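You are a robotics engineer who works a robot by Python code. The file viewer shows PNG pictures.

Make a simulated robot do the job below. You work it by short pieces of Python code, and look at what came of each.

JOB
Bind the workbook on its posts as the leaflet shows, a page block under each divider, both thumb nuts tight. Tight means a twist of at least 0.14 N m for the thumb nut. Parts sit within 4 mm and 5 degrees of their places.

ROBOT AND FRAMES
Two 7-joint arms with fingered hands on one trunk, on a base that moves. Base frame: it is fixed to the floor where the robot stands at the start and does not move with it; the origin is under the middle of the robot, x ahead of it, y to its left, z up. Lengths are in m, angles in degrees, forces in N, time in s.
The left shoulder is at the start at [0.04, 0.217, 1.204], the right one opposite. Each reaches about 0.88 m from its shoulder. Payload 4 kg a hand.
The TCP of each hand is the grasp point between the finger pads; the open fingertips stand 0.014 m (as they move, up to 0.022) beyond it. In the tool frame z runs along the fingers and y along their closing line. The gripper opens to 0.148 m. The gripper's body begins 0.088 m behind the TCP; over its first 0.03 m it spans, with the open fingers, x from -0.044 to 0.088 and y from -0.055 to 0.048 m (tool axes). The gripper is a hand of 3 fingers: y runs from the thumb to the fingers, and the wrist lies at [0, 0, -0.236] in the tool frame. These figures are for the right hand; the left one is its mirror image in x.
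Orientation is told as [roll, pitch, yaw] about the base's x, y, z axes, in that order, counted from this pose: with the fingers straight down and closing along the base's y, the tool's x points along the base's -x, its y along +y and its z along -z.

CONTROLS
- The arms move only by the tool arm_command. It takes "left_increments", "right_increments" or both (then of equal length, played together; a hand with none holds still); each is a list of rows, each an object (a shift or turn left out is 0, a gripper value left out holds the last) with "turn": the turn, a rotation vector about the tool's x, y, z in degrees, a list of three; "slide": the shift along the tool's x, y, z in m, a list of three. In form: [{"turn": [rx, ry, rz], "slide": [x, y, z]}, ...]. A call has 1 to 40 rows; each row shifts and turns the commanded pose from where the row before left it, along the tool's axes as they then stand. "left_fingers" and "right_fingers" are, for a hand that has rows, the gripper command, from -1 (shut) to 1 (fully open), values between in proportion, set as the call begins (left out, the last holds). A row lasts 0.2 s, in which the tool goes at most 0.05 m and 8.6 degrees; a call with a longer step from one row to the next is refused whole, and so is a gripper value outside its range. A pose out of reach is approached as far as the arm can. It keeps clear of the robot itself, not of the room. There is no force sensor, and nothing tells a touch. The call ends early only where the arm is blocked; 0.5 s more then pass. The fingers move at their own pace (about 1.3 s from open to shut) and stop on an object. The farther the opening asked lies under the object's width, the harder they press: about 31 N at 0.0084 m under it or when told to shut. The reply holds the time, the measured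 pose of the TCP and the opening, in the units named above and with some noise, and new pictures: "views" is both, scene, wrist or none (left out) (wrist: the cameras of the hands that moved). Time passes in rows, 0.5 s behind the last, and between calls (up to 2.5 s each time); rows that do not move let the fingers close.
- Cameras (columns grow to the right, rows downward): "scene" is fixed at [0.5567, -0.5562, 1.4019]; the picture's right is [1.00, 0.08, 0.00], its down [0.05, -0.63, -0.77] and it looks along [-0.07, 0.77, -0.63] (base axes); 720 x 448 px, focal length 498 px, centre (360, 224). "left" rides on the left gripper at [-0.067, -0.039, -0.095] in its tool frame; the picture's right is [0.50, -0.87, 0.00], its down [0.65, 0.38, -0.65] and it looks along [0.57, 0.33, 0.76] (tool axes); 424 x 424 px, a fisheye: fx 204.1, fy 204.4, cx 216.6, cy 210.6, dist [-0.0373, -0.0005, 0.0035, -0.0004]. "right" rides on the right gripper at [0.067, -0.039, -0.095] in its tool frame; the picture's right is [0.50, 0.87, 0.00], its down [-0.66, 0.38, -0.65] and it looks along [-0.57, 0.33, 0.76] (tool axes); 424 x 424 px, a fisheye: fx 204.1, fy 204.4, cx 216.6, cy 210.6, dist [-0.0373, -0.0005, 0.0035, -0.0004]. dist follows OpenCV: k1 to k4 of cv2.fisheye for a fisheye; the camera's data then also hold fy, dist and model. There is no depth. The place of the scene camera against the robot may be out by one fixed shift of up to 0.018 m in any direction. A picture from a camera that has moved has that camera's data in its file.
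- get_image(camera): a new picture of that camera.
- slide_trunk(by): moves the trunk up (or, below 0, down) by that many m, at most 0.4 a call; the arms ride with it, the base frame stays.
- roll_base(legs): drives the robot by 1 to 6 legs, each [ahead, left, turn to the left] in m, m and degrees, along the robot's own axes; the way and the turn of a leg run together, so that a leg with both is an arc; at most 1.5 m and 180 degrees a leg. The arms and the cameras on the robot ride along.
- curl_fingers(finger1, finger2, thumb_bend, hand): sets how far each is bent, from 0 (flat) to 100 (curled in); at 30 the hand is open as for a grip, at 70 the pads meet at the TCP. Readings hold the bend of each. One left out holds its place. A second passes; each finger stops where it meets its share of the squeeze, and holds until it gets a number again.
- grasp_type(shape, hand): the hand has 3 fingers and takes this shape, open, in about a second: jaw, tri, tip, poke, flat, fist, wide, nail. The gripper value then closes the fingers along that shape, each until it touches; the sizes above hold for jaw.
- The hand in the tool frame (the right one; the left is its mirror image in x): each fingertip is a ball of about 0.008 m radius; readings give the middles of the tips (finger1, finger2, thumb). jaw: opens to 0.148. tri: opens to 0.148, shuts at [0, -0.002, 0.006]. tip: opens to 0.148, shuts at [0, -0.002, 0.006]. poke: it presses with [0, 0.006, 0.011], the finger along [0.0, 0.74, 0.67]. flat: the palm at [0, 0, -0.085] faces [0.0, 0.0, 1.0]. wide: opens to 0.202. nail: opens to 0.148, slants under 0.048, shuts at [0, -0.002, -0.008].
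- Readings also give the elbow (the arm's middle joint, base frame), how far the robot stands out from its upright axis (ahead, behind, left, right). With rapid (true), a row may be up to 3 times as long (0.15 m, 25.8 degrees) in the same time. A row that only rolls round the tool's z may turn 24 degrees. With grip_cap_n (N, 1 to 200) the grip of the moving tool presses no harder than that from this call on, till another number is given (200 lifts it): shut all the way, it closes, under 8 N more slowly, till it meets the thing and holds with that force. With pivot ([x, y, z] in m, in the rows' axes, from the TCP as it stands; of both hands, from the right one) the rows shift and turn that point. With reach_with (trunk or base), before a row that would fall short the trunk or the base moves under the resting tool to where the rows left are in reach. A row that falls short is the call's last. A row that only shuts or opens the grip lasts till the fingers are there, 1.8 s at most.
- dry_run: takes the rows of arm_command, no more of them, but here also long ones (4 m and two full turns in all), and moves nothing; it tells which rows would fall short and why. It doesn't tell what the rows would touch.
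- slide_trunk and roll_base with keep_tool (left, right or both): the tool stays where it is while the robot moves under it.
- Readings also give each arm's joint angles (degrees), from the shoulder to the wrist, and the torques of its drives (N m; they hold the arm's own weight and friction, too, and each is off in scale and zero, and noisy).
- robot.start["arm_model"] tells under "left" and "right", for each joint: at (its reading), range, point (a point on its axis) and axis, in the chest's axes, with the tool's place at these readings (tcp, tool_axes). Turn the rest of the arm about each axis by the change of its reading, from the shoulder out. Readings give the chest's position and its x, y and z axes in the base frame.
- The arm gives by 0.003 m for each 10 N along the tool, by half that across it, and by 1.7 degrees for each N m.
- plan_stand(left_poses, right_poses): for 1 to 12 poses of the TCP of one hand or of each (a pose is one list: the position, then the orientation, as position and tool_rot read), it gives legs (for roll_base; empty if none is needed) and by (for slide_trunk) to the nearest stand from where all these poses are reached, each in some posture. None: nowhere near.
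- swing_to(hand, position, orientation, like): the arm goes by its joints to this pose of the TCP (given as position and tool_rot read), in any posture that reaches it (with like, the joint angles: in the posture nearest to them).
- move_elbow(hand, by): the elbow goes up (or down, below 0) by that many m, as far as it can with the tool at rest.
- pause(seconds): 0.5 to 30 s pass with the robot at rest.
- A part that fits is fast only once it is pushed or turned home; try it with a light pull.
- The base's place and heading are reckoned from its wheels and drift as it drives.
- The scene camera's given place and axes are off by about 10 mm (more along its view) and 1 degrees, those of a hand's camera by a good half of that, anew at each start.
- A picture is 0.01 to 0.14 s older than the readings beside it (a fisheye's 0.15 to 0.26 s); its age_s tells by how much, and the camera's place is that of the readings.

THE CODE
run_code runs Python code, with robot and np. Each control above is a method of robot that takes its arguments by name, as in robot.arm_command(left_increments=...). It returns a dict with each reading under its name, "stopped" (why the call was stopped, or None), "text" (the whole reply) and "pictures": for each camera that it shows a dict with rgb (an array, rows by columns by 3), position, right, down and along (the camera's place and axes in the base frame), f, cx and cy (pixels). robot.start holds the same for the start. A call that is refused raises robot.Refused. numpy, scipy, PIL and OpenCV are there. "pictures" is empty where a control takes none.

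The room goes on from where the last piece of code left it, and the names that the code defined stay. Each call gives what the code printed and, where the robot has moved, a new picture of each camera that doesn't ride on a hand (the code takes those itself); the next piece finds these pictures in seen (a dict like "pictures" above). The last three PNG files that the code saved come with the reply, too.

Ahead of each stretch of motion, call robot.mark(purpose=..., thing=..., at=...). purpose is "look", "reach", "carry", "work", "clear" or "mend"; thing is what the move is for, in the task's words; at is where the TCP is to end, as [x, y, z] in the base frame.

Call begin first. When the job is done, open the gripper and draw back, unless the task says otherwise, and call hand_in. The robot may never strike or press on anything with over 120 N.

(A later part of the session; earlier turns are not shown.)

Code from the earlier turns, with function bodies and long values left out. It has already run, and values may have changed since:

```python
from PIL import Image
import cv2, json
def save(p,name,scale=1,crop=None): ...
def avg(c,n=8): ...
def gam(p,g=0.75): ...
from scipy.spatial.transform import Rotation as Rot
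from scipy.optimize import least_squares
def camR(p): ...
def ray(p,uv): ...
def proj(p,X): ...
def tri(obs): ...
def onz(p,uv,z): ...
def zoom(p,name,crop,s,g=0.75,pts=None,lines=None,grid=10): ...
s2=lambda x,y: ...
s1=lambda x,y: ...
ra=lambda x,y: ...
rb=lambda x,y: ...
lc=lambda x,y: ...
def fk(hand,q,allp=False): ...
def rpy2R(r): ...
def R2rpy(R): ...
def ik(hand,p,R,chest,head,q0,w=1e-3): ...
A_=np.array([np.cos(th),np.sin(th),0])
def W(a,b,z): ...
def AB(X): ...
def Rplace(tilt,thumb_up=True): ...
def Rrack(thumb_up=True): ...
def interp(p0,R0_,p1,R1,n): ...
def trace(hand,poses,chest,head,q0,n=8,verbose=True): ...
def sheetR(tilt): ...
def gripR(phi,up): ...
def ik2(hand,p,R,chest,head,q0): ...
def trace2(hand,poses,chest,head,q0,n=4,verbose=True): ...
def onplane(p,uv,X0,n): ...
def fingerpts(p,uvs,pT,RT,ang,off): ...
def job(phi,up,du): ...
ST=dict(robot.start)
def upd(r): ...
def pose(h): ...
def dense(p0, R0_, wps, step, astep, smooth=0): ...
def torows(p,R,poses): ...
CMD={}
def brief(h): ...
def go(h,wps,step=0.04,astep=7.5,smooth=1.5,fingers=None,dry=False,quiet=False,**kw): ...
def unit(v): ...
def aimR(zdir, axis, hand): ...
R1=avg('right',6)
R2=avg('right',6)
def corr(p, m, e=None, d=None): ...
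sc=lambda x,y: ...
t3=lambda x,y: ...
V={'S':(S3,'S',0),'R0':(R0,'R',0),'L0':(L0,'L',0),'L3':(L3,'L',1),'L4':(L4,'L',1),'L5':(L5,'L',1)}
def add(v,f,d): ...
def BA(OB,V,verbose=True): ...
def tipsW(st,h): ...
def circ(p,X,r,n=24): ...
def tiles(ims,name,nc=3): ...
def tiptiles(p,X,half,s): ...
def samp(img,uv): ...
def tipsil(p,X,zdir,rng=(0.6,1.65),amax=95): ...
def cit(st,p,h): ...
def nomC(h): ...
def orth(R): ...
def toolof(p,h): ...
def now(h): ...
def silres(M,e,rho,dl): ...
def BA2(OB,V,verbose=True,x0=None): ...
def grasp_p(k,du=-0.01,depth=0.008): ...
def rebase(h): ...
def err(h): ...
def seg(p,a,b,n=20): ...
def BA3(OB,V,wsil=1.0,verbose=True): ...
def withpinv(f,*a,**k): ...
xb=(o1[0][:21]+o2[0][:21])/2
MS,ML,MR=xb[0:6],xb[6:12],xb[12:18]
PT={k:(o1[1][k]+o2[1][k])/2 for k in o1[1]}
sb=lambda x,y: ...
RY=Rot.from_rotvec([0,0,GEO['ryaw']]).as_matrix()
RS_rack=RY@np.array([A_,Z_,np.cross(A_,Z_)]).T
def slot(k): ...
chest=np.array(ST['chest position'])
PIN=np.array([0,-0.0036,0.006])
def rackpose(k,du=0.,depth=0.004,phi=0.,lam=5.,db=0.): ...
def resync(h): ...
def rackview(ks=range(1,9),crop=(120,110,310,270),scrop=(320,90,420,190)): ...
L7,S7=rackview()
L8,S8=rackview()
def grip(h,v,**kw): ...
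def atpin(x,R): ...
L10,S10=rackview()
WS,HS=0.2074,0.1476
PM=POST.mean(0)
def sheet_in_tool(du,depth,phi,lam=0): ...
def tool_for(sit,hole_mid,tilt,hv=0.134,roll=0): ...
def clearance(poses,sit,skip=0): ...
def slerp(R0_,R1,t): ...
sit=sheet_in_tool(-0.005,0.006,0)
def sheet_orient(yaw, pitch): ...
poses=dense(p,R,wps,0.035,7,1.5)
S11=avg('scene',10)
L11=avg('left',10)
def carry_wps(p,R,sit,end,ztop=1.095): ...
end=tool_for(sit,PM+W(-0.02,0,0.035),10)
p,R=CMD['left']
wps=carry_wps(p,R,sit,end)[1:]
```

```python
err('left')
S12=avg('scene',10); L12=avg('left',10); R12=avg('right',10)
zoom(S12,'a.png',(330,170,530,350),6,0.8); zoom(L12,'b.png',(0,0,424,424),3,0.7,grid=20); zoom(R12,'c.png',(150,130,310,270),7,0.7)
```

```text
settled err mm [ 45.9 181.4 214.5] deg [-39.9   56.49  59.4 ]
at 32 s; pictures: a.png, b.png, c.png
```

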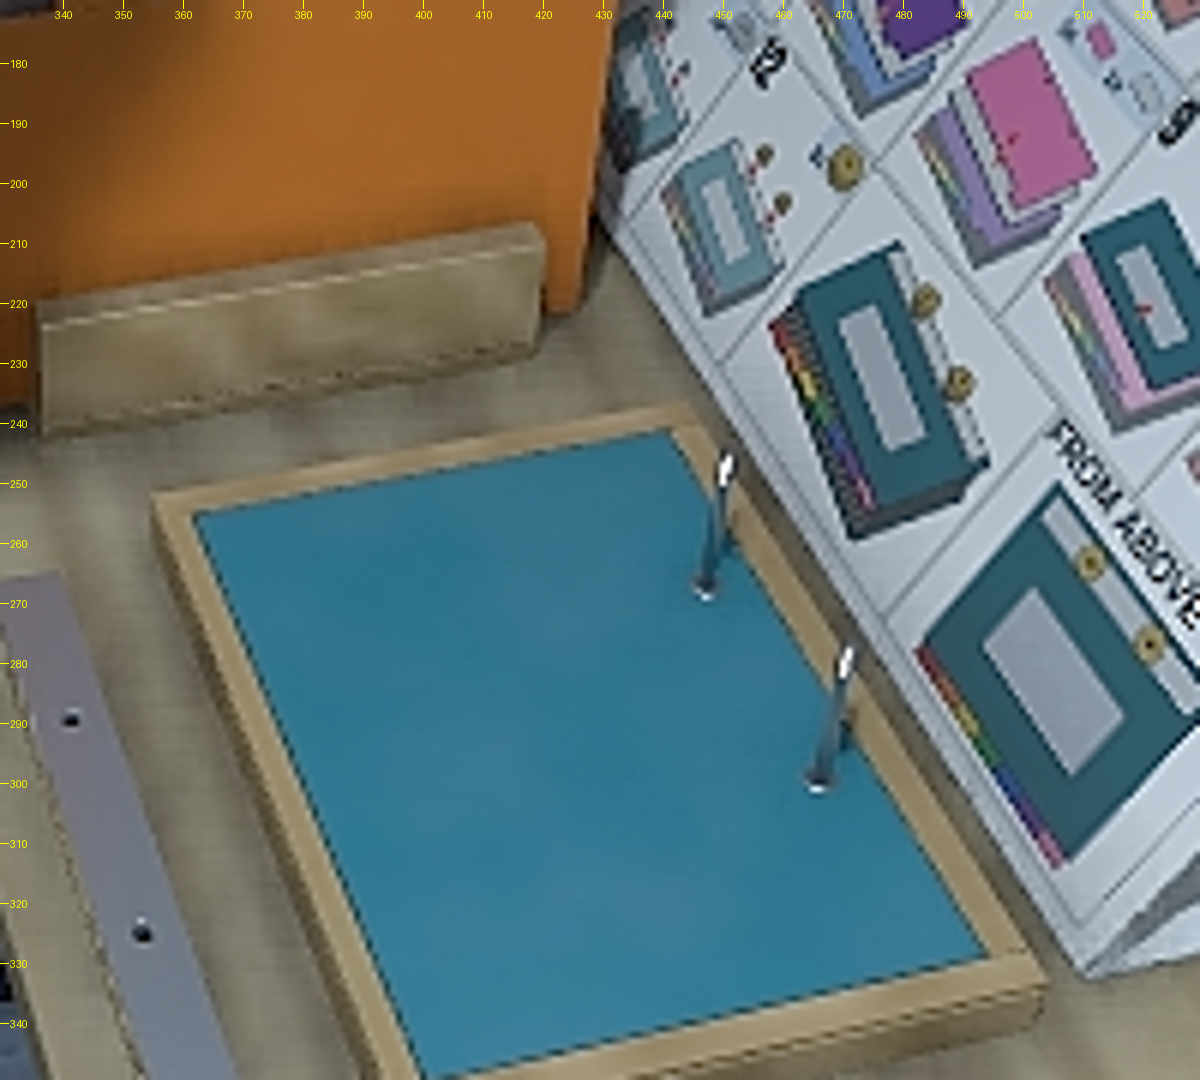

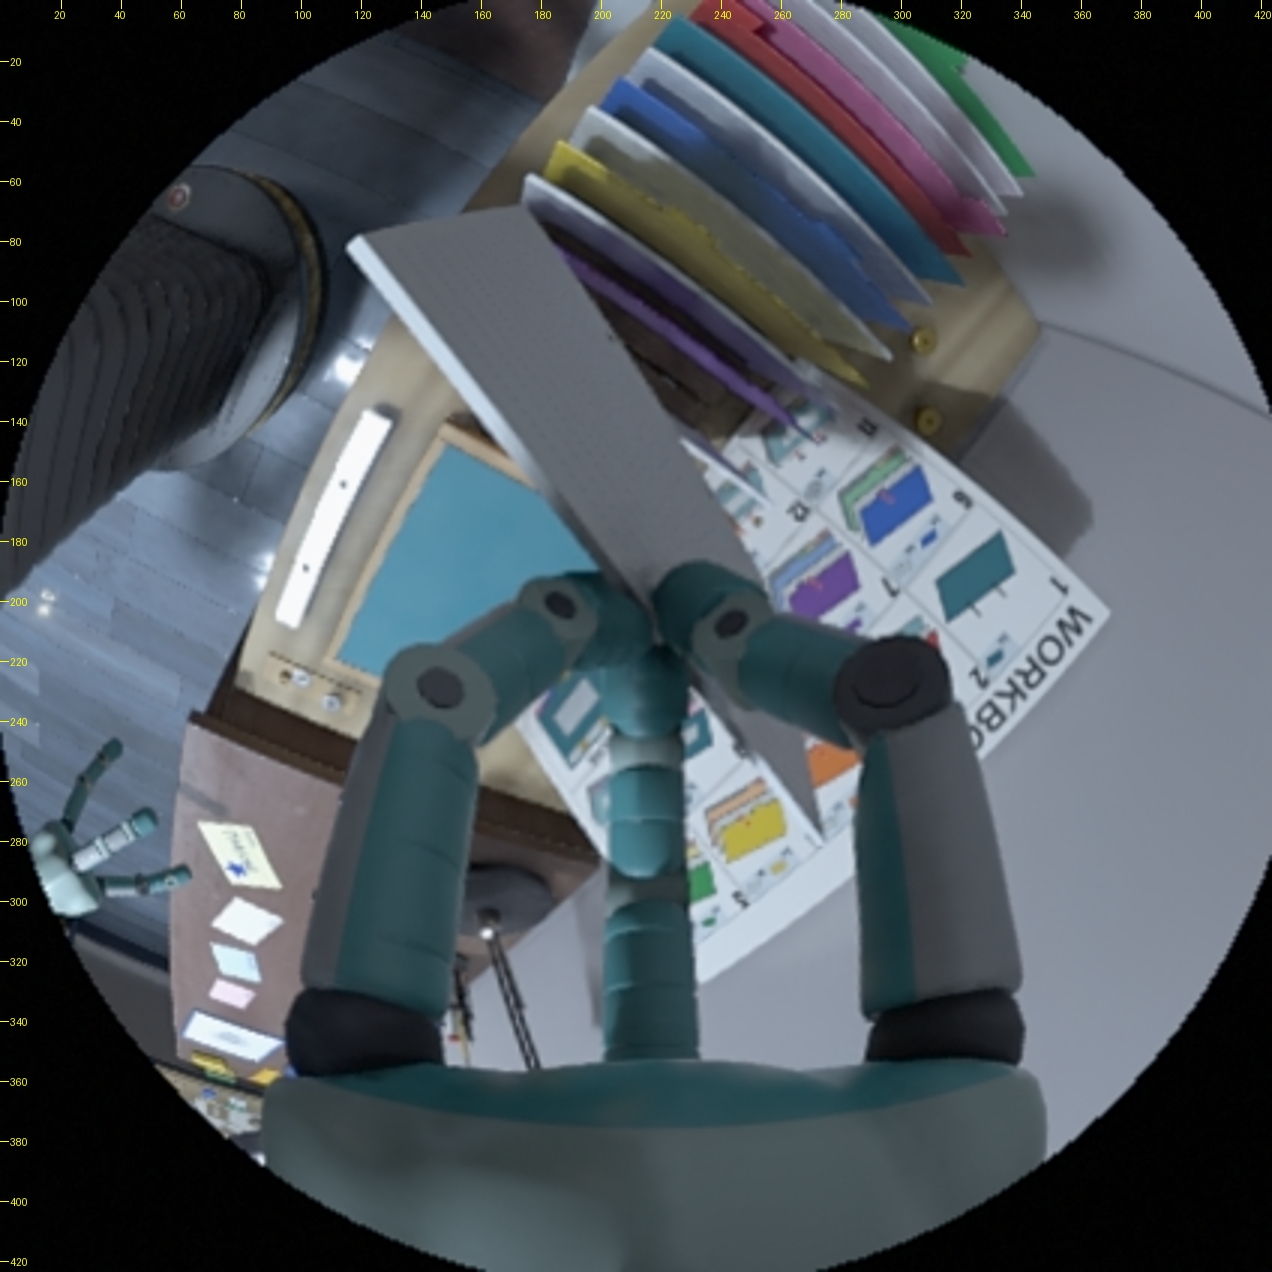

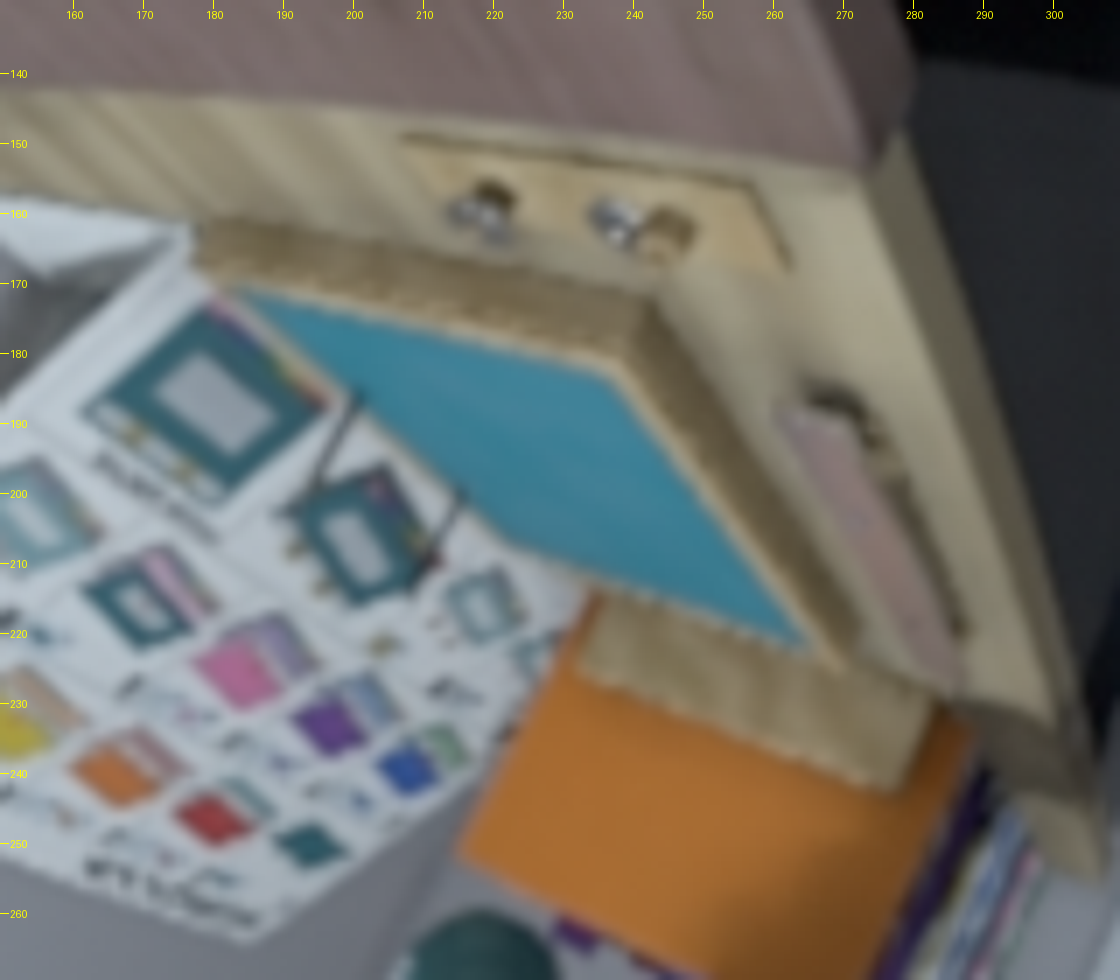

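```python
print(ST['text'][:600])
resync('left'); p,R=CMD['left']; print(AB(p))
o,Rts=sit; f=lambda y,pt:sheet_orient(y,pt)@Rts.T; eb=AB(end[0])
for w in [[atpin(W(.535,-.03,1.09),f(-55,25)),atpin(W(.52,-.10,1.06),f(-80,52)),atpin(W(.49,-.185,1.0),f(-88,70)),end],
          [atpin(W(.55,-.04,1.085),f(-50,32)),atpin(W(.53,-.11,1.05),f(-75,58)),atpin(W(.49,-.185,1.0),f(-88,72)),end]]:
    poses=dense(p,R,w,0.03,6,2); print(clearance(poses,sit).round(3).T[:2])
    trace2('left',w,chest,19.9,ST['left_joint angles'],n=5)
    go('left',w,step=0.03,astep=6,smooth=2,dry=True)
```

```text
t: 31.7
left_position: [0.5049, 0.1682, 1.1049]
left_tool_rot: [-14.4, 0.9, 178.4]
left_finger_gap: 0.0039
left_shape: jaw
left_bend: [71.0, 71.0, 69.0]
left_fingertips: [[-0.0038, 0.0055, 0.0043], [0.0051, 0.0049, 0.0039], [-0.0002, -0.0089, 0.0054]]
left_joint angles: [60.2, -21.0, 32.6, 91.4, 9.5, -158.8, -87.2]
left_joint torques: [17.82, -3.39, -3.05, 3.68, -0.41, 0.14, -0.05]
left_elbow: [0.367, -0.0772, 1.1715]
left hand out of reach, approached as far as the arm can: row 7 (row 7: the arm would meet the robot's body; short by 0.012 m and 6.0 degrees)
right_position: [0.5218, -0.3593, 0
[ 0.5314 -0.0143  1.105 ]
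[[0.025 0.024 0.024 0.024 0.024 0.025 0.025 0.024 0.024 0.025 0.027 0.031 0.033 0.032 0.026 0.029 0.043 0.053 0.058 0.062 0.065 0.066]
 [0.126 0.125 0.125 0.124 0.125 0.126 0.126 0.126 0.125 0.125 0.126 0.127 0.129 0.131 0.132 0.135 0.135 0.128 0.117 0.105 0.097 0.094]]
[ 0.53  -0.033  1.094] [  48.  -20.   20.  105.   19. -152. -118.] 0.0 1 elbow [ 0.28 -0.2   1.11] wrist [ 0.45 -0.09  1.31]
[ 0.513 -0.101  1.061] [  23.   11.  -21.  127.   35. -125. -107.] 0.0 6 elbow [ 0.18 -0.02  1.  ] wrist [ 0.33 -0.14  1.21]
[ 0.483 -0.185  0.999] [ 14.  20. -48. 122.  -6. -88. -99.] 0.0 16 elbow [0.11 0.02 0.99] wrist [ 0.26 -0.2   1.08]
[ 0.486 -0.196  0.89 ] [ 11.  21. -57.  97. -42. -65. -74.] 0.0 26 elbow [0.09 0.02 0.98] wrist [ 0.25 -0.2   0.93]
22 every row is in reach
left fingertips at the last pose, as now bent (base frame): [[0.526, -0.014, 0.885], [0.529, -0.023, 0.885], [0.531, -0.017, 0.899]]
[[0.025 0.024 0.023 0.024 0.025 0.027 0.028 0.028 0.028 0.029 0.032 0.035 0.035 0.032 0.029 0.042 0.053 0.058 0.062 0.065 0.066]
 [0.125 0.122 0.117 0.112 0.108 0.105 0.102 0.101 0.101 0.102 0.104 0.107 0.111 0.119 0.127 0.133 0.129 0.118 0.106 0.097 0.094]]
[ 0.545 -0.044  1.088] [  43.  -15.    8.  104.   19. -147. -106.] 0.0 1 elbow [ 0.27 -0.17  1.08] wrist [ 0.45 -0.13  1.29]
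[ 0.523 -0.112  1.05 ] [  22.   11.  -28.  123.   19. -116. -104.] 0.0 12 elbow [ 0.17 -0.03  1.  ] wrist [ 0.33 -0.17  1.17]
[ 0.483 -0.185  0.998] [ 15.  21. -50. 121.  -9. -87. -96.] 0.0 20 elbow [0.11 0.03 0.99] wrist [ 0.26 -0.2   1.07]
[ 0.486 -0.196  0.89 ] [ 12.  21. -58.  97. -41. -67. -73.] 0.0 27 elbow [0.09 0.03 0.98] wrist [ 0.25 -0.2   0.93]
21 every row is in reach
left fingertips at the last pose, as now bent (base frame): [[0.526, -0.015, 0.886], [0.529, -0.023, 0.886], [0.531, -0.017, 0.899]]
at 32 s; pictures: scene
```

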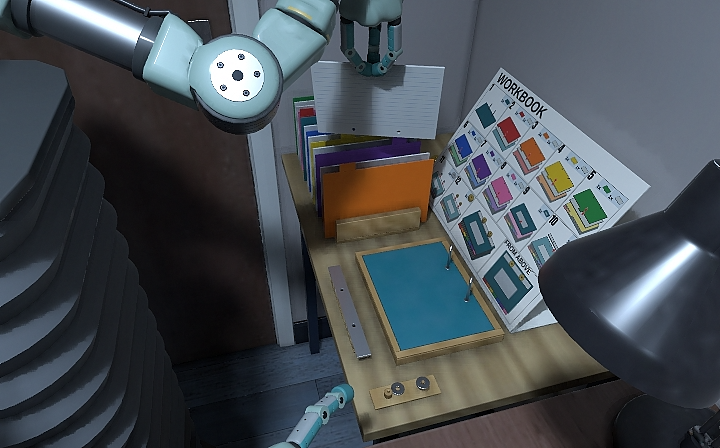

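```python
def go(h,wps,step=0.04,astep=7.5,smooth=1.5,fingers=None,dry=False,quiet=False,check=False,**kw):
    p,R=CMD.get(h) or now(h)
    poses=dense(p,R,wps,step,astep,smooth); rows=torows(p,R,poses)
    assert len(rows)<=40,len(rows)
    if dry or check:
        r=robot.dry_run(**{h+'_increments':rows}); ok='every row is in reach' in r['text']
        if dry or not ok: print(len(rows),r['text'].split('\n')[0])
        if dry: return ok
        if not ok: raise RuntimeError('dry run fails')
    a={h+'_increments':rows}
    if fingers is not None: a[h+'_fingers']=float(fingers)
    r=upd(robot.arm_command(**a,**kw)); CMD[h]=poses[-1]
    bad=r['stopped'] or 'out of reach' in r['text'] or 'short by' in r['text']
    if not quiet or bad: brief(h)
    if bad:
        print([l for l in r['text'].split('\n') if not l.split(':')[0].startswith(('left_','right_','chest','t','robot','stands'))]); CMD.pop(h); raise RuntimeError('stopped')
    return r
w=[atpin(W(.535,-.02,1.09),f(-55,25)),atpin(W(.52,-.09,1.06),f(-80,52)),atpin(W(.49,-.185,1.0),f(-88,70)),end]
go('left',w,step=0.03,astep=6,smooth=2,check=True)
print(ST['left_fingertips'])
```

```text
t 36.7 left ab [ 0.4853 -0.1992  0.8917] gap 0.004 q [3.6, 14.9, -44.3, 98.1, -48.3, -53.7, -85.6] elbow [ 0.05 -0.01  0.96] chest z 1.3196 stopped None | err mm [-0.2 -3.5  1.2] deg [-0.4   0.3  -0.28]
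[[-0.0038, 0.0055, 0.0043], [0.0051, 0.0049, 0.0039], [0.0001, -0.0087, 0.0056]]
at 37 s; pictures: scene
```

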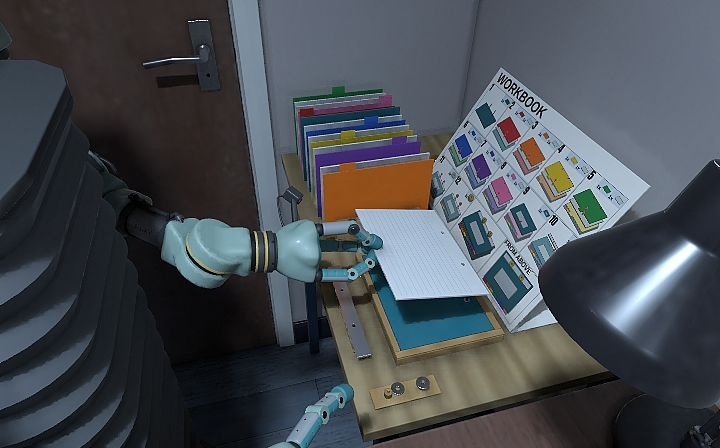

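```python
err('left')
S12=avg('scene',10); L12=avg('left',10); R12=avg('right',10)
zoom(S12,'a.png',(330,170,530,350),6,0.8); zoom(L12,'b.png',(0,0,424,424),3,0.7,grid=20); zoom(R12,'c.png',(150,130,310,270),7,0.7)
```

```text
settled err mm [-0.4 -3.6  1.4] deg [-0.24  0.33 -0.28]
at 37 s; pictures: a.png, b.png, c.png
```

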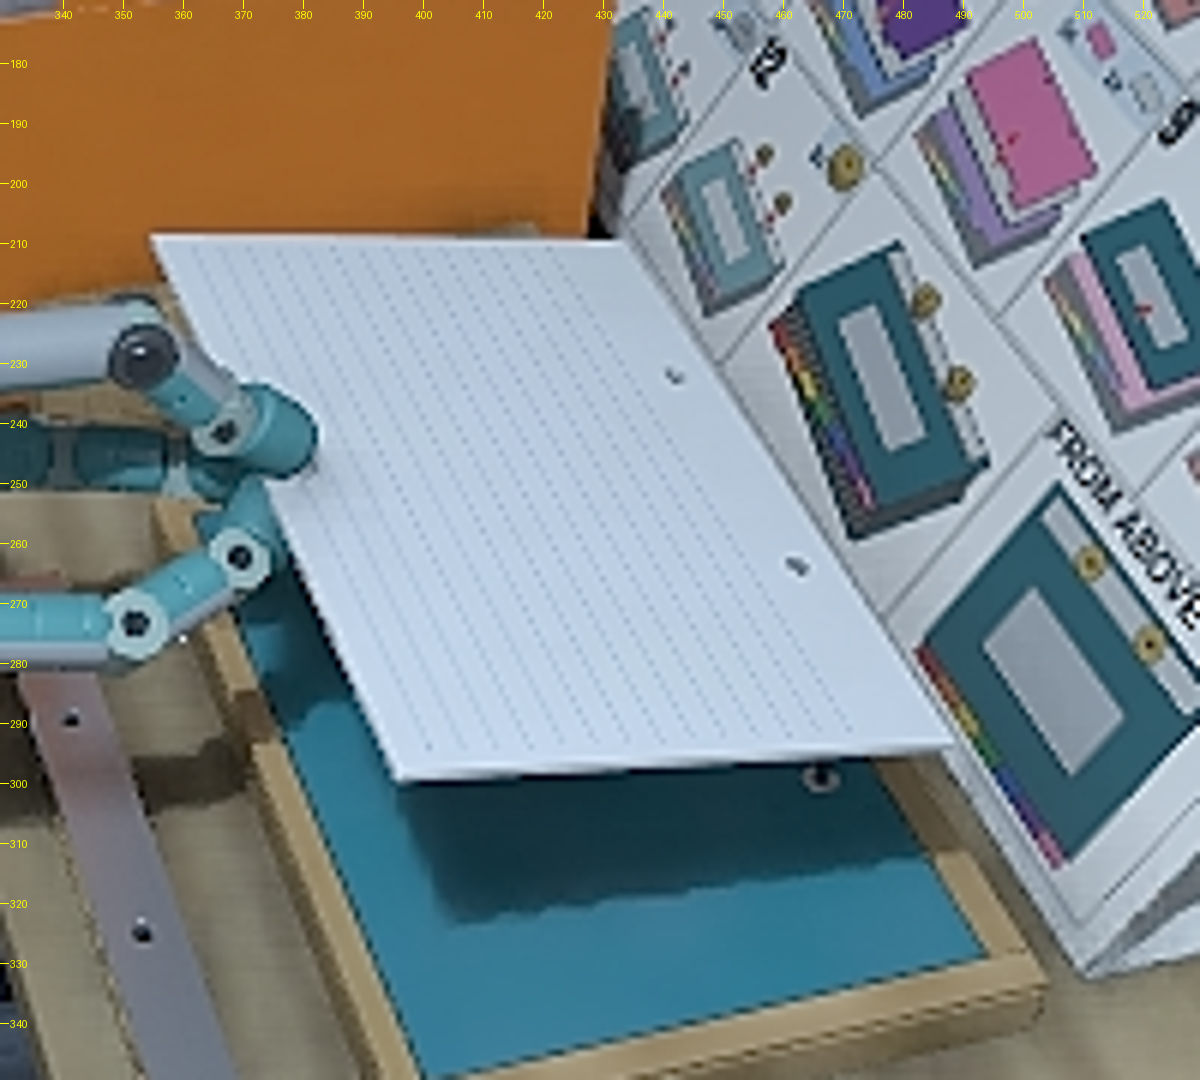

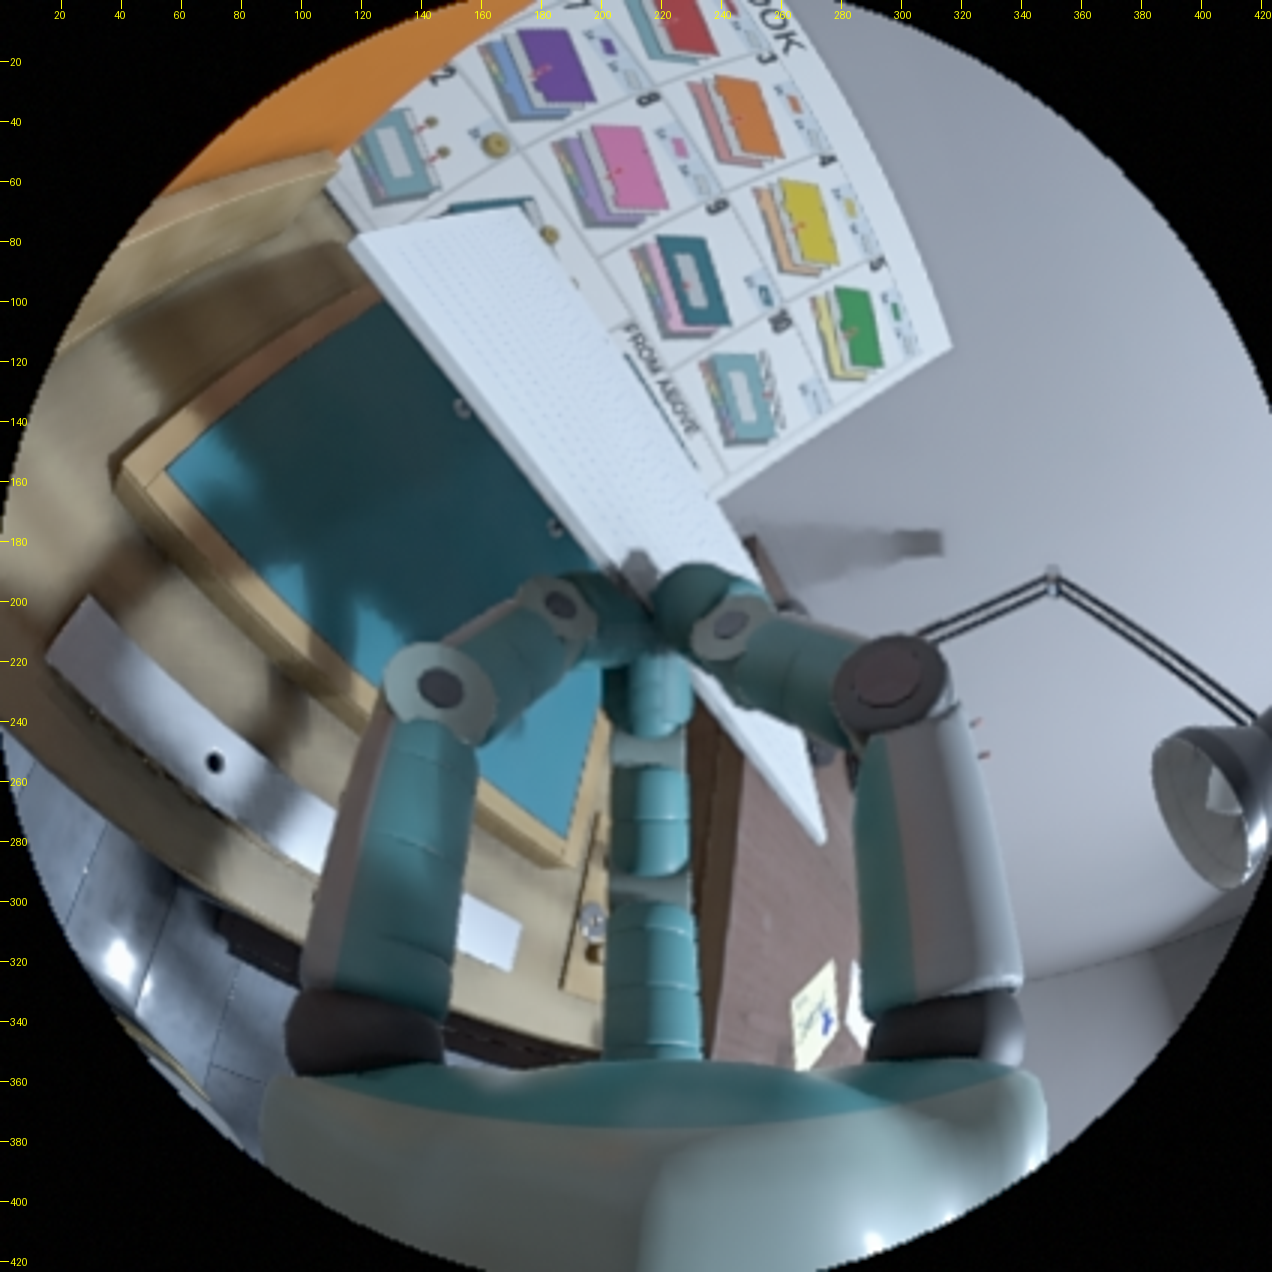

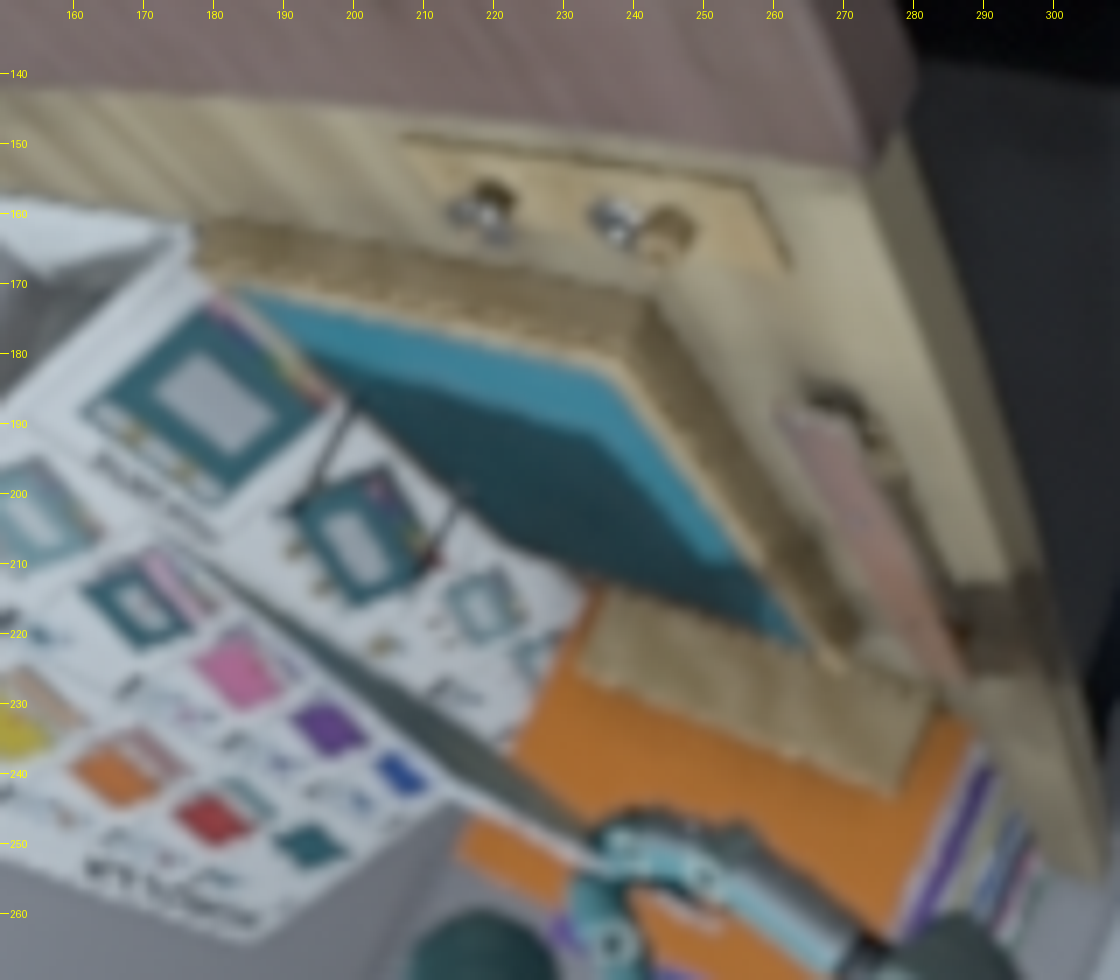

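```python
def box_edges(cam,o,R,w,h,t,tab=None,top_only=False):
    # sheet frame: origin middle of the gripped edge, u, v (holes at -v), third axis points to the underside
    C=R.T@(cam-o); c=np.array([[-w/2,0],[w/2,0],[w/2,-h],[-w/2,-h]]); nr=np.array([[0,1],[1,0],[0,-1],[-1,0]]); out=[]
    sg=np.sign(C[2])
    for i in range(4):
        a,b=c[i],c[(i+1)%4]; vis=(C[:2]-a)@nr[i]>0; z=(-sg if vis else sg)*t/2
        if top_only: z=sg*t/2
        out.append((np.r_[a,z],np.r_[b,z],np.r_[nr[i],0]))
    return out
def finger_caps(pT,RT,tips):
    caps=[]
    for t in np.array(tips):
        r=np.hypot(t[0],t[1]); 
        ang=np.radians(270 if t[1]<-0.002 and abs(t[0])<0.003 else (30 if t[0]>0 else 150)); e=np.array([np.cos(ang),np.sin(ang),0])
        k=np.clip((r-.008)/.074,0,1)
        j=[t,e*(.027+.05*k)+[0,0,-.010-.009*k],e*(.044+.022*k)+[0,0,-.041-.009*k],e*.038+[0,0,-.09]]
        j=[pT+RT@x for x in j]; caps+=[(j[0],j[1],.0115),(j[1],j[2],.0125),(j[2],j[3],.015)]
    caps.append((pT+RT@[0,0,-.135],pT+RT@[0,0,-.16],.05))
    return caps
def occl(cam,X,caps):
    d=X-cam; L=np.linalg.norm(d,axis=1); d=d/L[:,None]; m=np.zeros(len(X),bool)
    for a,b,r in caps:
        for s in np.linspace(0,1,6):
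            c=a+(b-a)*s-cam; t=np.clip(d@c,0,L+0.01); m|=np.linalg.norm(c-d*t[:,None],axis=1)<r
    return m
def inview(p,uv):
    H,Wd=p['rgb'].shape[:2]; m=(uv[:,0]>5)&(uv[:,0]<Wd-6)&(uv[:,1]>5)&(uv[:,1]<H-6)
    if p.get('model')=='fisheye': m&=(np.hypot(uv[:,0]-p['cx'],uv[:,1]-p['cy'])<205)&(uv[:,1]<348)
    return m
def find_edges(p,X,T,rng,minc=4.):
    uv=proj(p,X); tv=proj(p,X+T*1e-4)-uv; tv/=np.linalg.norm(tv,axis=1)[:,None]+1e-12; n=np.stack([-tv[:,1],tv[:,0]],1)
    s=np.arange(-rng-1.5,rng+1.51,0.25); img=np.asarray(p['rgb'],float)
    c=np.mean([samp(img,uv[:,None]+n[:,None]*s[None,:,None]+tv[:,None]*k) for k in(-1.5,-.75,0,.75,1.5)],0)
    g=np.linalg.norm(c[:,4:]-c[:,:-4],axis=2); sm=s[2:-2]
    pk=(g[:,1:-1]>=g[:,:-2])&(g[:,1:-1]>=g[:,2:])&(g[:,1:-1]>minc)
    sc_=np.where(pk,np.minimum(g[:,1:-1],40)**.7*np.exp(-.5*(sm[1:-1]/(rng*.6))**2)*(np.abs(sm[1:-1])<=rng),0)
    k=sc_.argmax(1)+1; ok=sc_.max(1)>0; i=np.arange(len(X))
    kk=np.clip(k[:,None]+np.arange(-4,5),0,len(sm)-1); gg=np.maximum(g[i[:,None],kk]-.55*g[i,k][:,None],0)+1e-9
    d=(gg*sm[kk]).sum(1)/gg.sum(1)
    return uv+n*d[:,None],n,ok&inview(p,uv),g[i,k]
def sheet_samples(p,o,R,dim,caps,tab=None,top_only=False,px=3.0):
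    Xl=[];Tl=[]
    for a,b,nr in box_edges(p['position'],o,R,*dim,top_only=top_only):
        Lp=np.linalg.norm(np.diff(proj(p,o+np.linspace(a,b,8)@R.T),axis=0),axis=1).sum(); n=int(np.clip(Lp/px,4,45)); e=min(.3,3/max(Lp,1))
        x=np.linspace(a+(b-a)*e,b-(b-a)*e,n)
        if tab is not None and nr[1]==1: x=x[np.abs(x[:,0]-tab)>0.021]
        Xl.append(x); Tl.append(np.tile(unit(b-a),(len(x),1)))
    Xl=np.vstack(Xl); Tl=np.vstack(Tl); m=~occl(p['position'],o+Xl@R.T,caps) if caps else np.ones(len(Xl),bool)
    if tab is not None:   # the tab hides what lies behind it
        C=R.T@(p['position']-o)
    return Xl[m],Tl[m]
def rob(r,c=1.5): return r/(1+(r/c)**2)**.35
def fit_sheet(views,o,R,dim,caps,tab=None,rngs=(6,4,2.5,1.5,1.5),prior=None):
    o0,R0_=o.copy(),R.copy()
    for rng in rngs:
        D=[]
        for p,wt in views:
            Xl,Tl=sheet_samples(p,o,R,dim,caps,tab); q,n,ok,g=find_edges(p,o+Xl@R.T,Tl@R.T,rng)
            D.append((p,Xl[ok],q[ok],n[ok],wt*np.clip(g[ok]/15,.4,1)))
        def f(x):
            R1=R@Rot.from_rotvec(x[3:]).as_matrix(); o1=o+x[:3]
            r=[w*rob(((proj(p,o1+Xl@R1.T)-q)*n).sum(1)/(.15*rng+.1)) for p,Xl,q,n,w in D]
            return np.concatenate(r+[(o1-o0)/.01,Rot.from_matrix(R0_.T@R1).as_rotvec()/.1])
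        x=least_squares(f,np.zeros(6),x_scale=.01).x; o=o+x[:3]; R=R@Rot.from_rotvec(x[3:]).as_matrix()
    info=[]
    for p,Xl,q,n,w in D:
        r=((proj(p,o+Xl@R.T)-q)*n).sum(1); info.append((len(r),round(float(np.median(np.abs(r))),2),round(float(np.mean(np.abs(r)<.7)),2)))
    return o,R,D,info
def draw_sheet(p,o,R,dim,name,crop,s,D=None,g=.8,holes=True,extra=None):
    ls=[proj(p,o+np.linspace(a,b,12)@R.T) for a,b,_ in box_edges(p['position'],o,R,*dim)]
    t=np.linspace(0,2*np.pi,17)
    if holes:
        sg=np.sign((R.T@(p['position']-o))[2])
        for u in(-HU,HU): ls.append(proj(p,o+np.stack([u+.003*np.cos(t),-(dim[1]-dim_hv(dim))+.003*np.sin(t),0*t+sg*dim[2]/2],1)@R.T))
    return zoom(p,name,crop,s,g,lines=ls+(extra or []),pts=D)
HU=0.0397; HE=0.0138
def dim_hv(dim): return HE+(dim[1]-HS)/2
DW=(WS,HS,0.0026)
def held(Lp,Sp,sit,dim,tab=None,ML_=None,**k):
    pT,RT=toolof(Lp,'left'); caps=finger_caps(pT,RT,ST['left_fingertips'])
    pc=corr(Lp,ML) if ML_ is None else ML_; ps=corr(Sp,MS)
    o,R,D,info=fit_sheet([(ps,1.),(pc,1.)],pT+RT@sit[0],RT@sit[1],dim,caps,tab,**k)
    return (RT.T@(o-pT),RT.T@R),o,R,D,info,ps,pc
s11=held(L11,S11,(sit[0],sit[1]@Rot.from_euler('x',0,degrees=True).as_matrix()),DW,rngs=(8,6,4,2.5,1.5,1.5))
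s12=held(L12,S12,s11[0],DW)
for s in(s11,s12): print(s[0][0],np.degrees(Rot.from_matrix(sit[1].T@s[0][1]).as_rotvec()),s[4])
st_,o,R,D,info,ps,pc=s11; draw_sheet(ps,o,R,DW,'a.png',(305,40,445,150),8,D[0][2])
st_,o,R,D,info,ps,pc=s12; draw_sheet(ps,o,R,DW,'b.png',(345,195,500,310),8,D[0][2]); draw_sheet(pc,o,R,DW,'c.png',(100,55,290,290),5,D[1][2])
```

```text
[ 0.0058 -0.0016 -0.0002] [ 0.1544  0.354  -0.5905] [(114, 0.15, 0.93), (101, 0.47, 0.65)]
[ 0.002  -0.0019 -0.0003] [-0.5296  0.5707 -0.4602] [(106, 0.2, 0.79), (98, 0.18, 0.76)]
at 37 s; pictures: a.png, b.png, c.png
```

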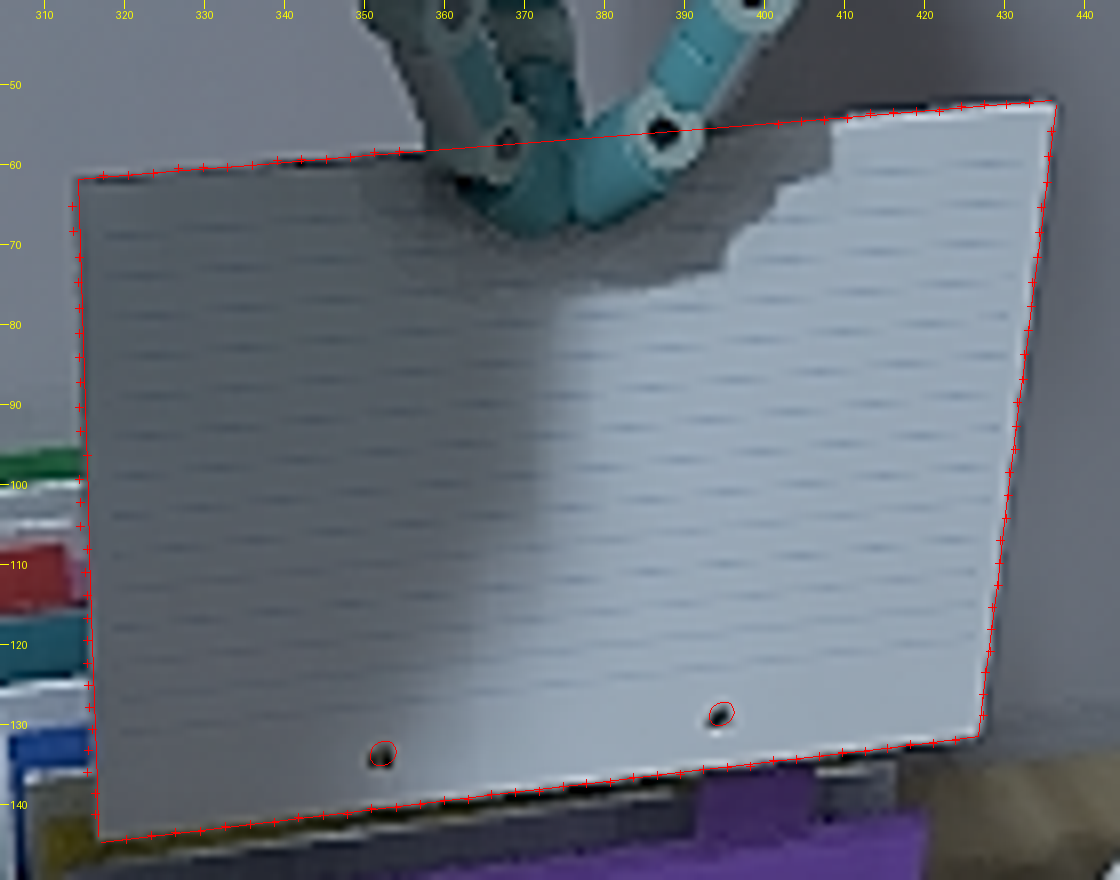

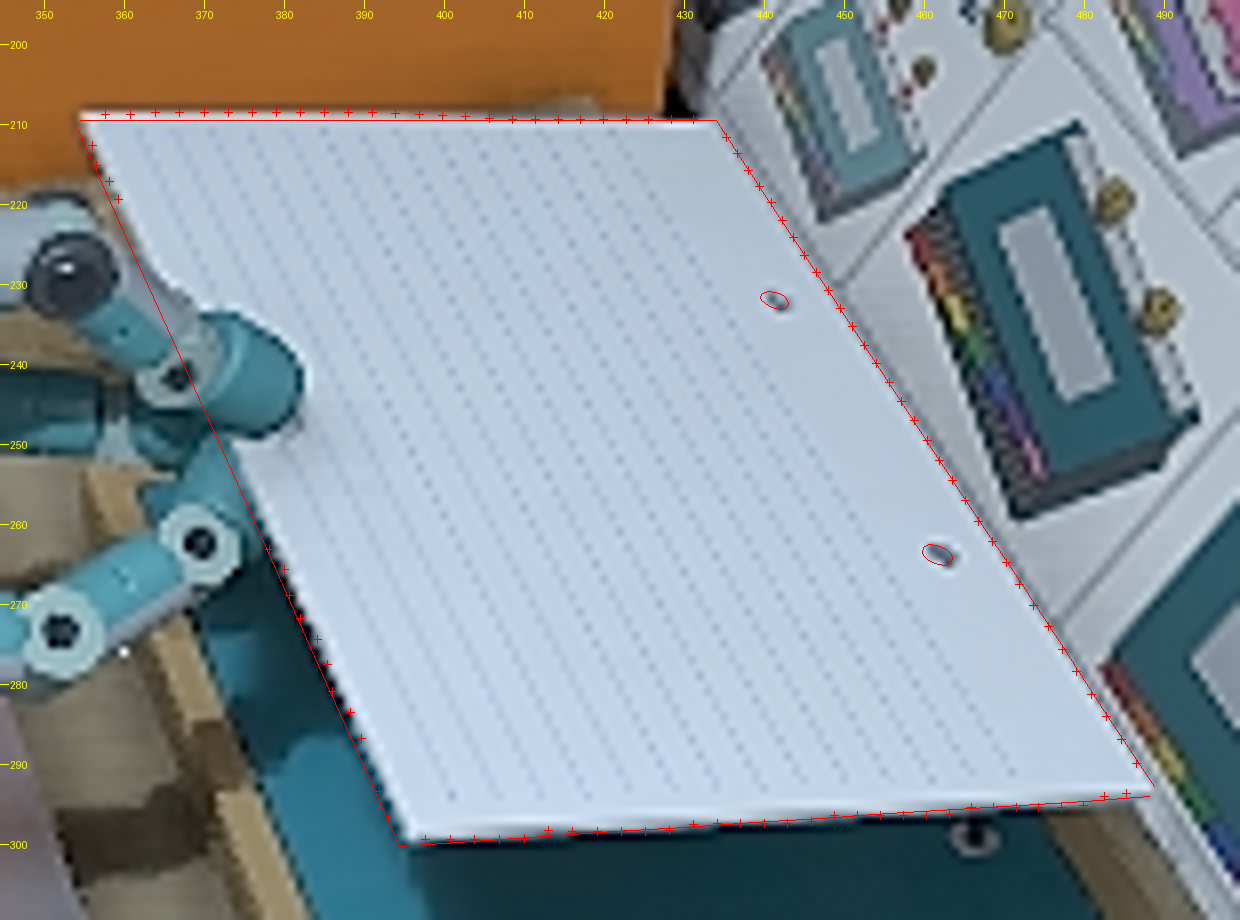

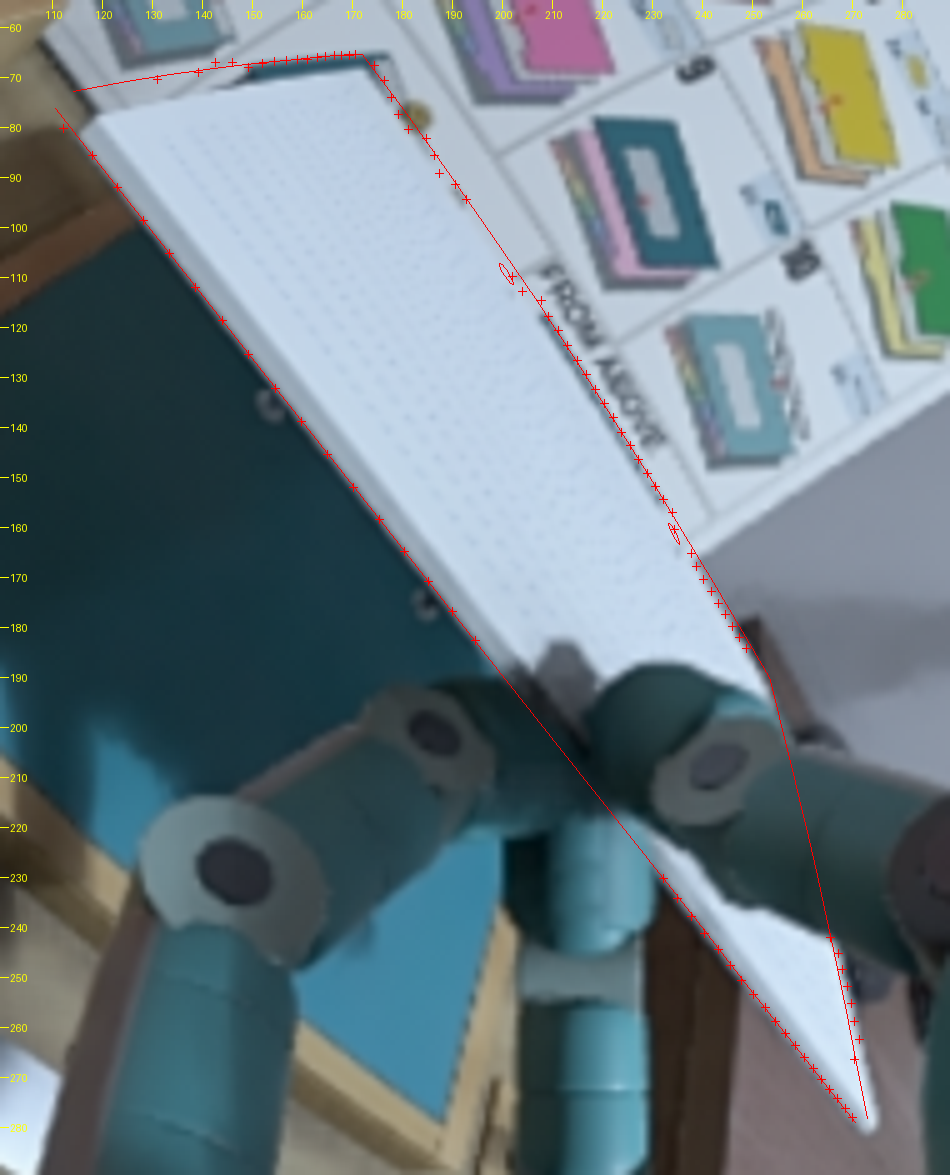

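```python
V.update({'L7':(L7,'L',1),'L8':(L8,'L',1),'L10':(L10,'L',1),'L11':(L11,'L',1),'L12':(L12,'L',1),'R3':(R12,'R',1),'R2':(R2,'R',0),'R1':(R1,'R',0)})
CAM={v:corr(p,{'S':MS,'L':ML,'R':MR}[c],xb[18:21] if (ep==0 and c!='S') else None) for v,(p,c,ep) in V.items()}
LO=PT['lfTL']; LX=unit(PT['lfTR']-PT['lfTL']); LY=PT['lfBR']-PT['lfTR']; LY=unit(LY-LX*(LY@LX)); LN=np.cross(LX,LY)
def rect(p,x0,x1,y0,y1,res=0.001):
    yy,xx=np.mgrid[y0:y1-1e-9:res,x0:x1-1e-9:res]; X=LO+xx[...,None]*LX+yy[...,None]*LY
    uv=proj(p,X).astype(np.float32)
    im=cv2.remap(np.asarray(p['rgb'],np.float32),uv[...,0],uv[...,1],cv2.INTER_CUBIC,borderValue=0)
    return im
ims=[Image.fromarray(np.clip(255*(np.maximum(rect(CAM[v],-.01,.43,-.01,.31),0)/255)**.7,0,255).astype(np.uint8)) for v in ['S','R0','R3','L4','L5','L6','L7','L11','L12']]
tiles(ims,'a.png',3)
```

```text
at 37 s; pictures: a.png
```

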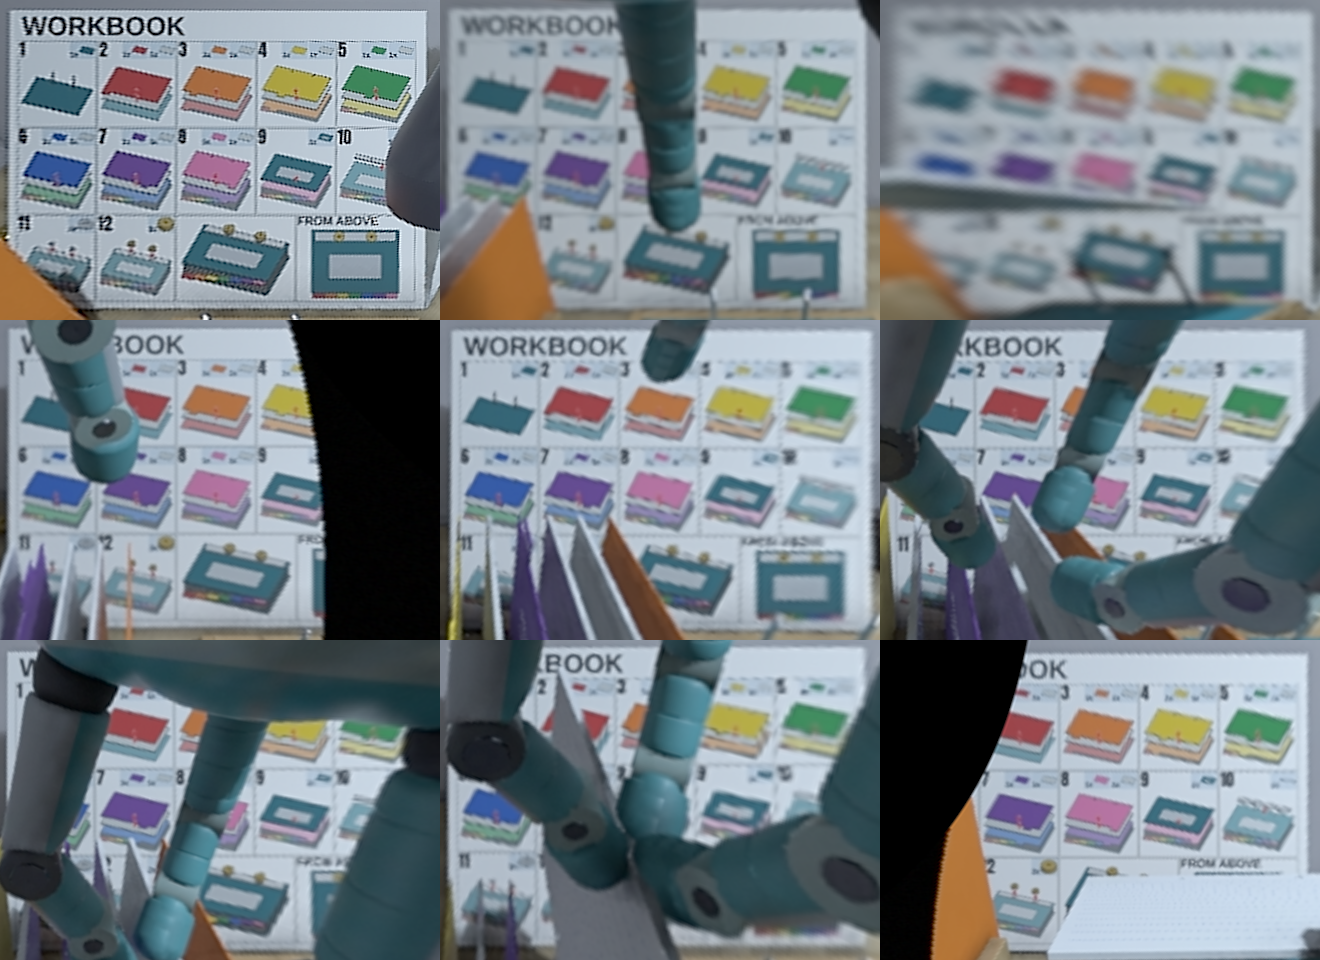

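```python
LPAT={'f1':(47,83),'f2':(125,85),'f3':(207,85),'f4':(286,85),'f5':(365,85),'f6':(45,171),'f7':(125,171),'f8':(207,171),'f9':(286,171),'f10':(365,171),'f12':(123,259),'fb':(225,252),'fa':(344,252),'t1':(50,17),'t2':(140,17)}
REF={}
def prep(im,s): return cv2.GaussianBlur(np.log(np.maximum(im,1)+8).astype(np.float32),(0,0),s)
def leafobs(cam,thr=0.93):
    out={}
    for k,(x,y) in LPAT.items():
        hx,hy=(34,13) if k[0]=='t' else ((50,36) if k in('fb','fa') else (37,30))
        box=lambda m:((x-hx-m)/1e3,(x+hx+m)/1e3,(y-hy-m)/1e3,(y+hy+m)/1e3)
        if k not in REF: REF[k]=prep(rect(CAM['L5'] if k=='f10' else CAM['S'],*box(0)),2.0)
        X=LO+LX*x/1e3+LY*y/1e3
        if not inview(cam,proj(cam,X[None]))[0] or (X-cam['position'])@cam['along']<0: continue
        m=cv2.matchTemplate(prep(rect(cam,*box(9)),1.2),REF[k],cv2.TM_CCOEFF_NORMED); j,i=np.unravel_index(m.argmax(),m.shape)
        if m.max()<thr or min(i,j)<1 or max(i,j)>=m.shape[0]-1: continue
        sub=lambda a,b,c:.5*(a-c)/(a-2*b+c)
        dx=i-9+sub(*m[j,i-1:i+2]); dy=j-9+sub(*m[j-1:j+2,i])
        out[k]=proj(cam,X+LX*dx/1e3+LY*dy/1e3)
    return out
LOB={v:leafobs(CAM[v]) for v in V}
print({v:list(o) for v,o in LOB.items()})
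# held block by the hand camera alone
def held_L(Lp,sit,dim,tab=None,tips=None,**k):
    pT,RT=toolof(Lp,'left'); caps=finger_caps(pT,RT,tips or ST['left_fingertips']); pc=corr(Lp,ML)
    o,R,D,info=fit_sheet([(pc,1.)],pT+RT@sit[0],RT@sit[1],dim,caps,tab,**k)
    return (RT.T@(o-pT),RT.T@R),o,R,D,info,pc
h11=held_L(L11,s11[0],DW,rngs=(4,3,2,1.5,1.5)); h12=held_L(L12,h11[0],DW,rngs=(3,2,1.5,1.5))
for s in(h11,h12): print(s[0][0],np.degrees(Rot.from_matrix(sit[1].T@s[0][1]).as_rotvec()),s[4])
draw_sheet(h11[5],h11[1],h11[2],DW,'a.png',(100,55,290,290),5,h11[3][0][2]); draw_sheet(h12[5],h12[1],h12[2],DW,'b.png',(100,55,290,290),5,h12[3][0][2])
```

```text
{'S': ['f1', 'f2', 'f3', 'f4', 'f5', 'f6', 'f7', 'f8', 'f9', 'f12', 'fb', 'fa', 't2'], 'R0': ['f1', 'f2', 'f4', 'f5', 'f7', 'f9', 'f10'], 'L0': [], 'L3': [], 'L4': ['f3', 'f8', 'fb', 't2'], 'L5': ['f1', 'f2', 'f3', 'f4', 'f5', 'f6', 'f8', 'f9', 'f10', 'fa', 't1', 't2'], 'L6': ['f2', 'f5', 'f9', 't2'], 'L7': ['f9'], 'L8': ['f9'], 'L10': ['f9'], 'L11': ['t2'], 'L12': ['f3', 'f4', 'f5', 'f7', 'f8', 'f9', 'f10'], 'R3': ['f4', 'f10'], 'R2': ['f2', 'f3', 'f4', 'f9', 'f10', 'fb'], 'R1': ['f1', 'f2', 'f4', 'f6', 'f7', 'f8', 'f9', 'f10', 'fb']}
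[ 0.0069 -0.0025 -0.0026] [-0.0204  0.2725 -0.3437] [(102, 0.25, 0.85)]
[ 0.0063 -0.0025 -0.0016] [-0.6517  0.5619 -0.4859] [(96, 0.11, 0.85)]
at 37 s; pictures: a.png, b.png
```

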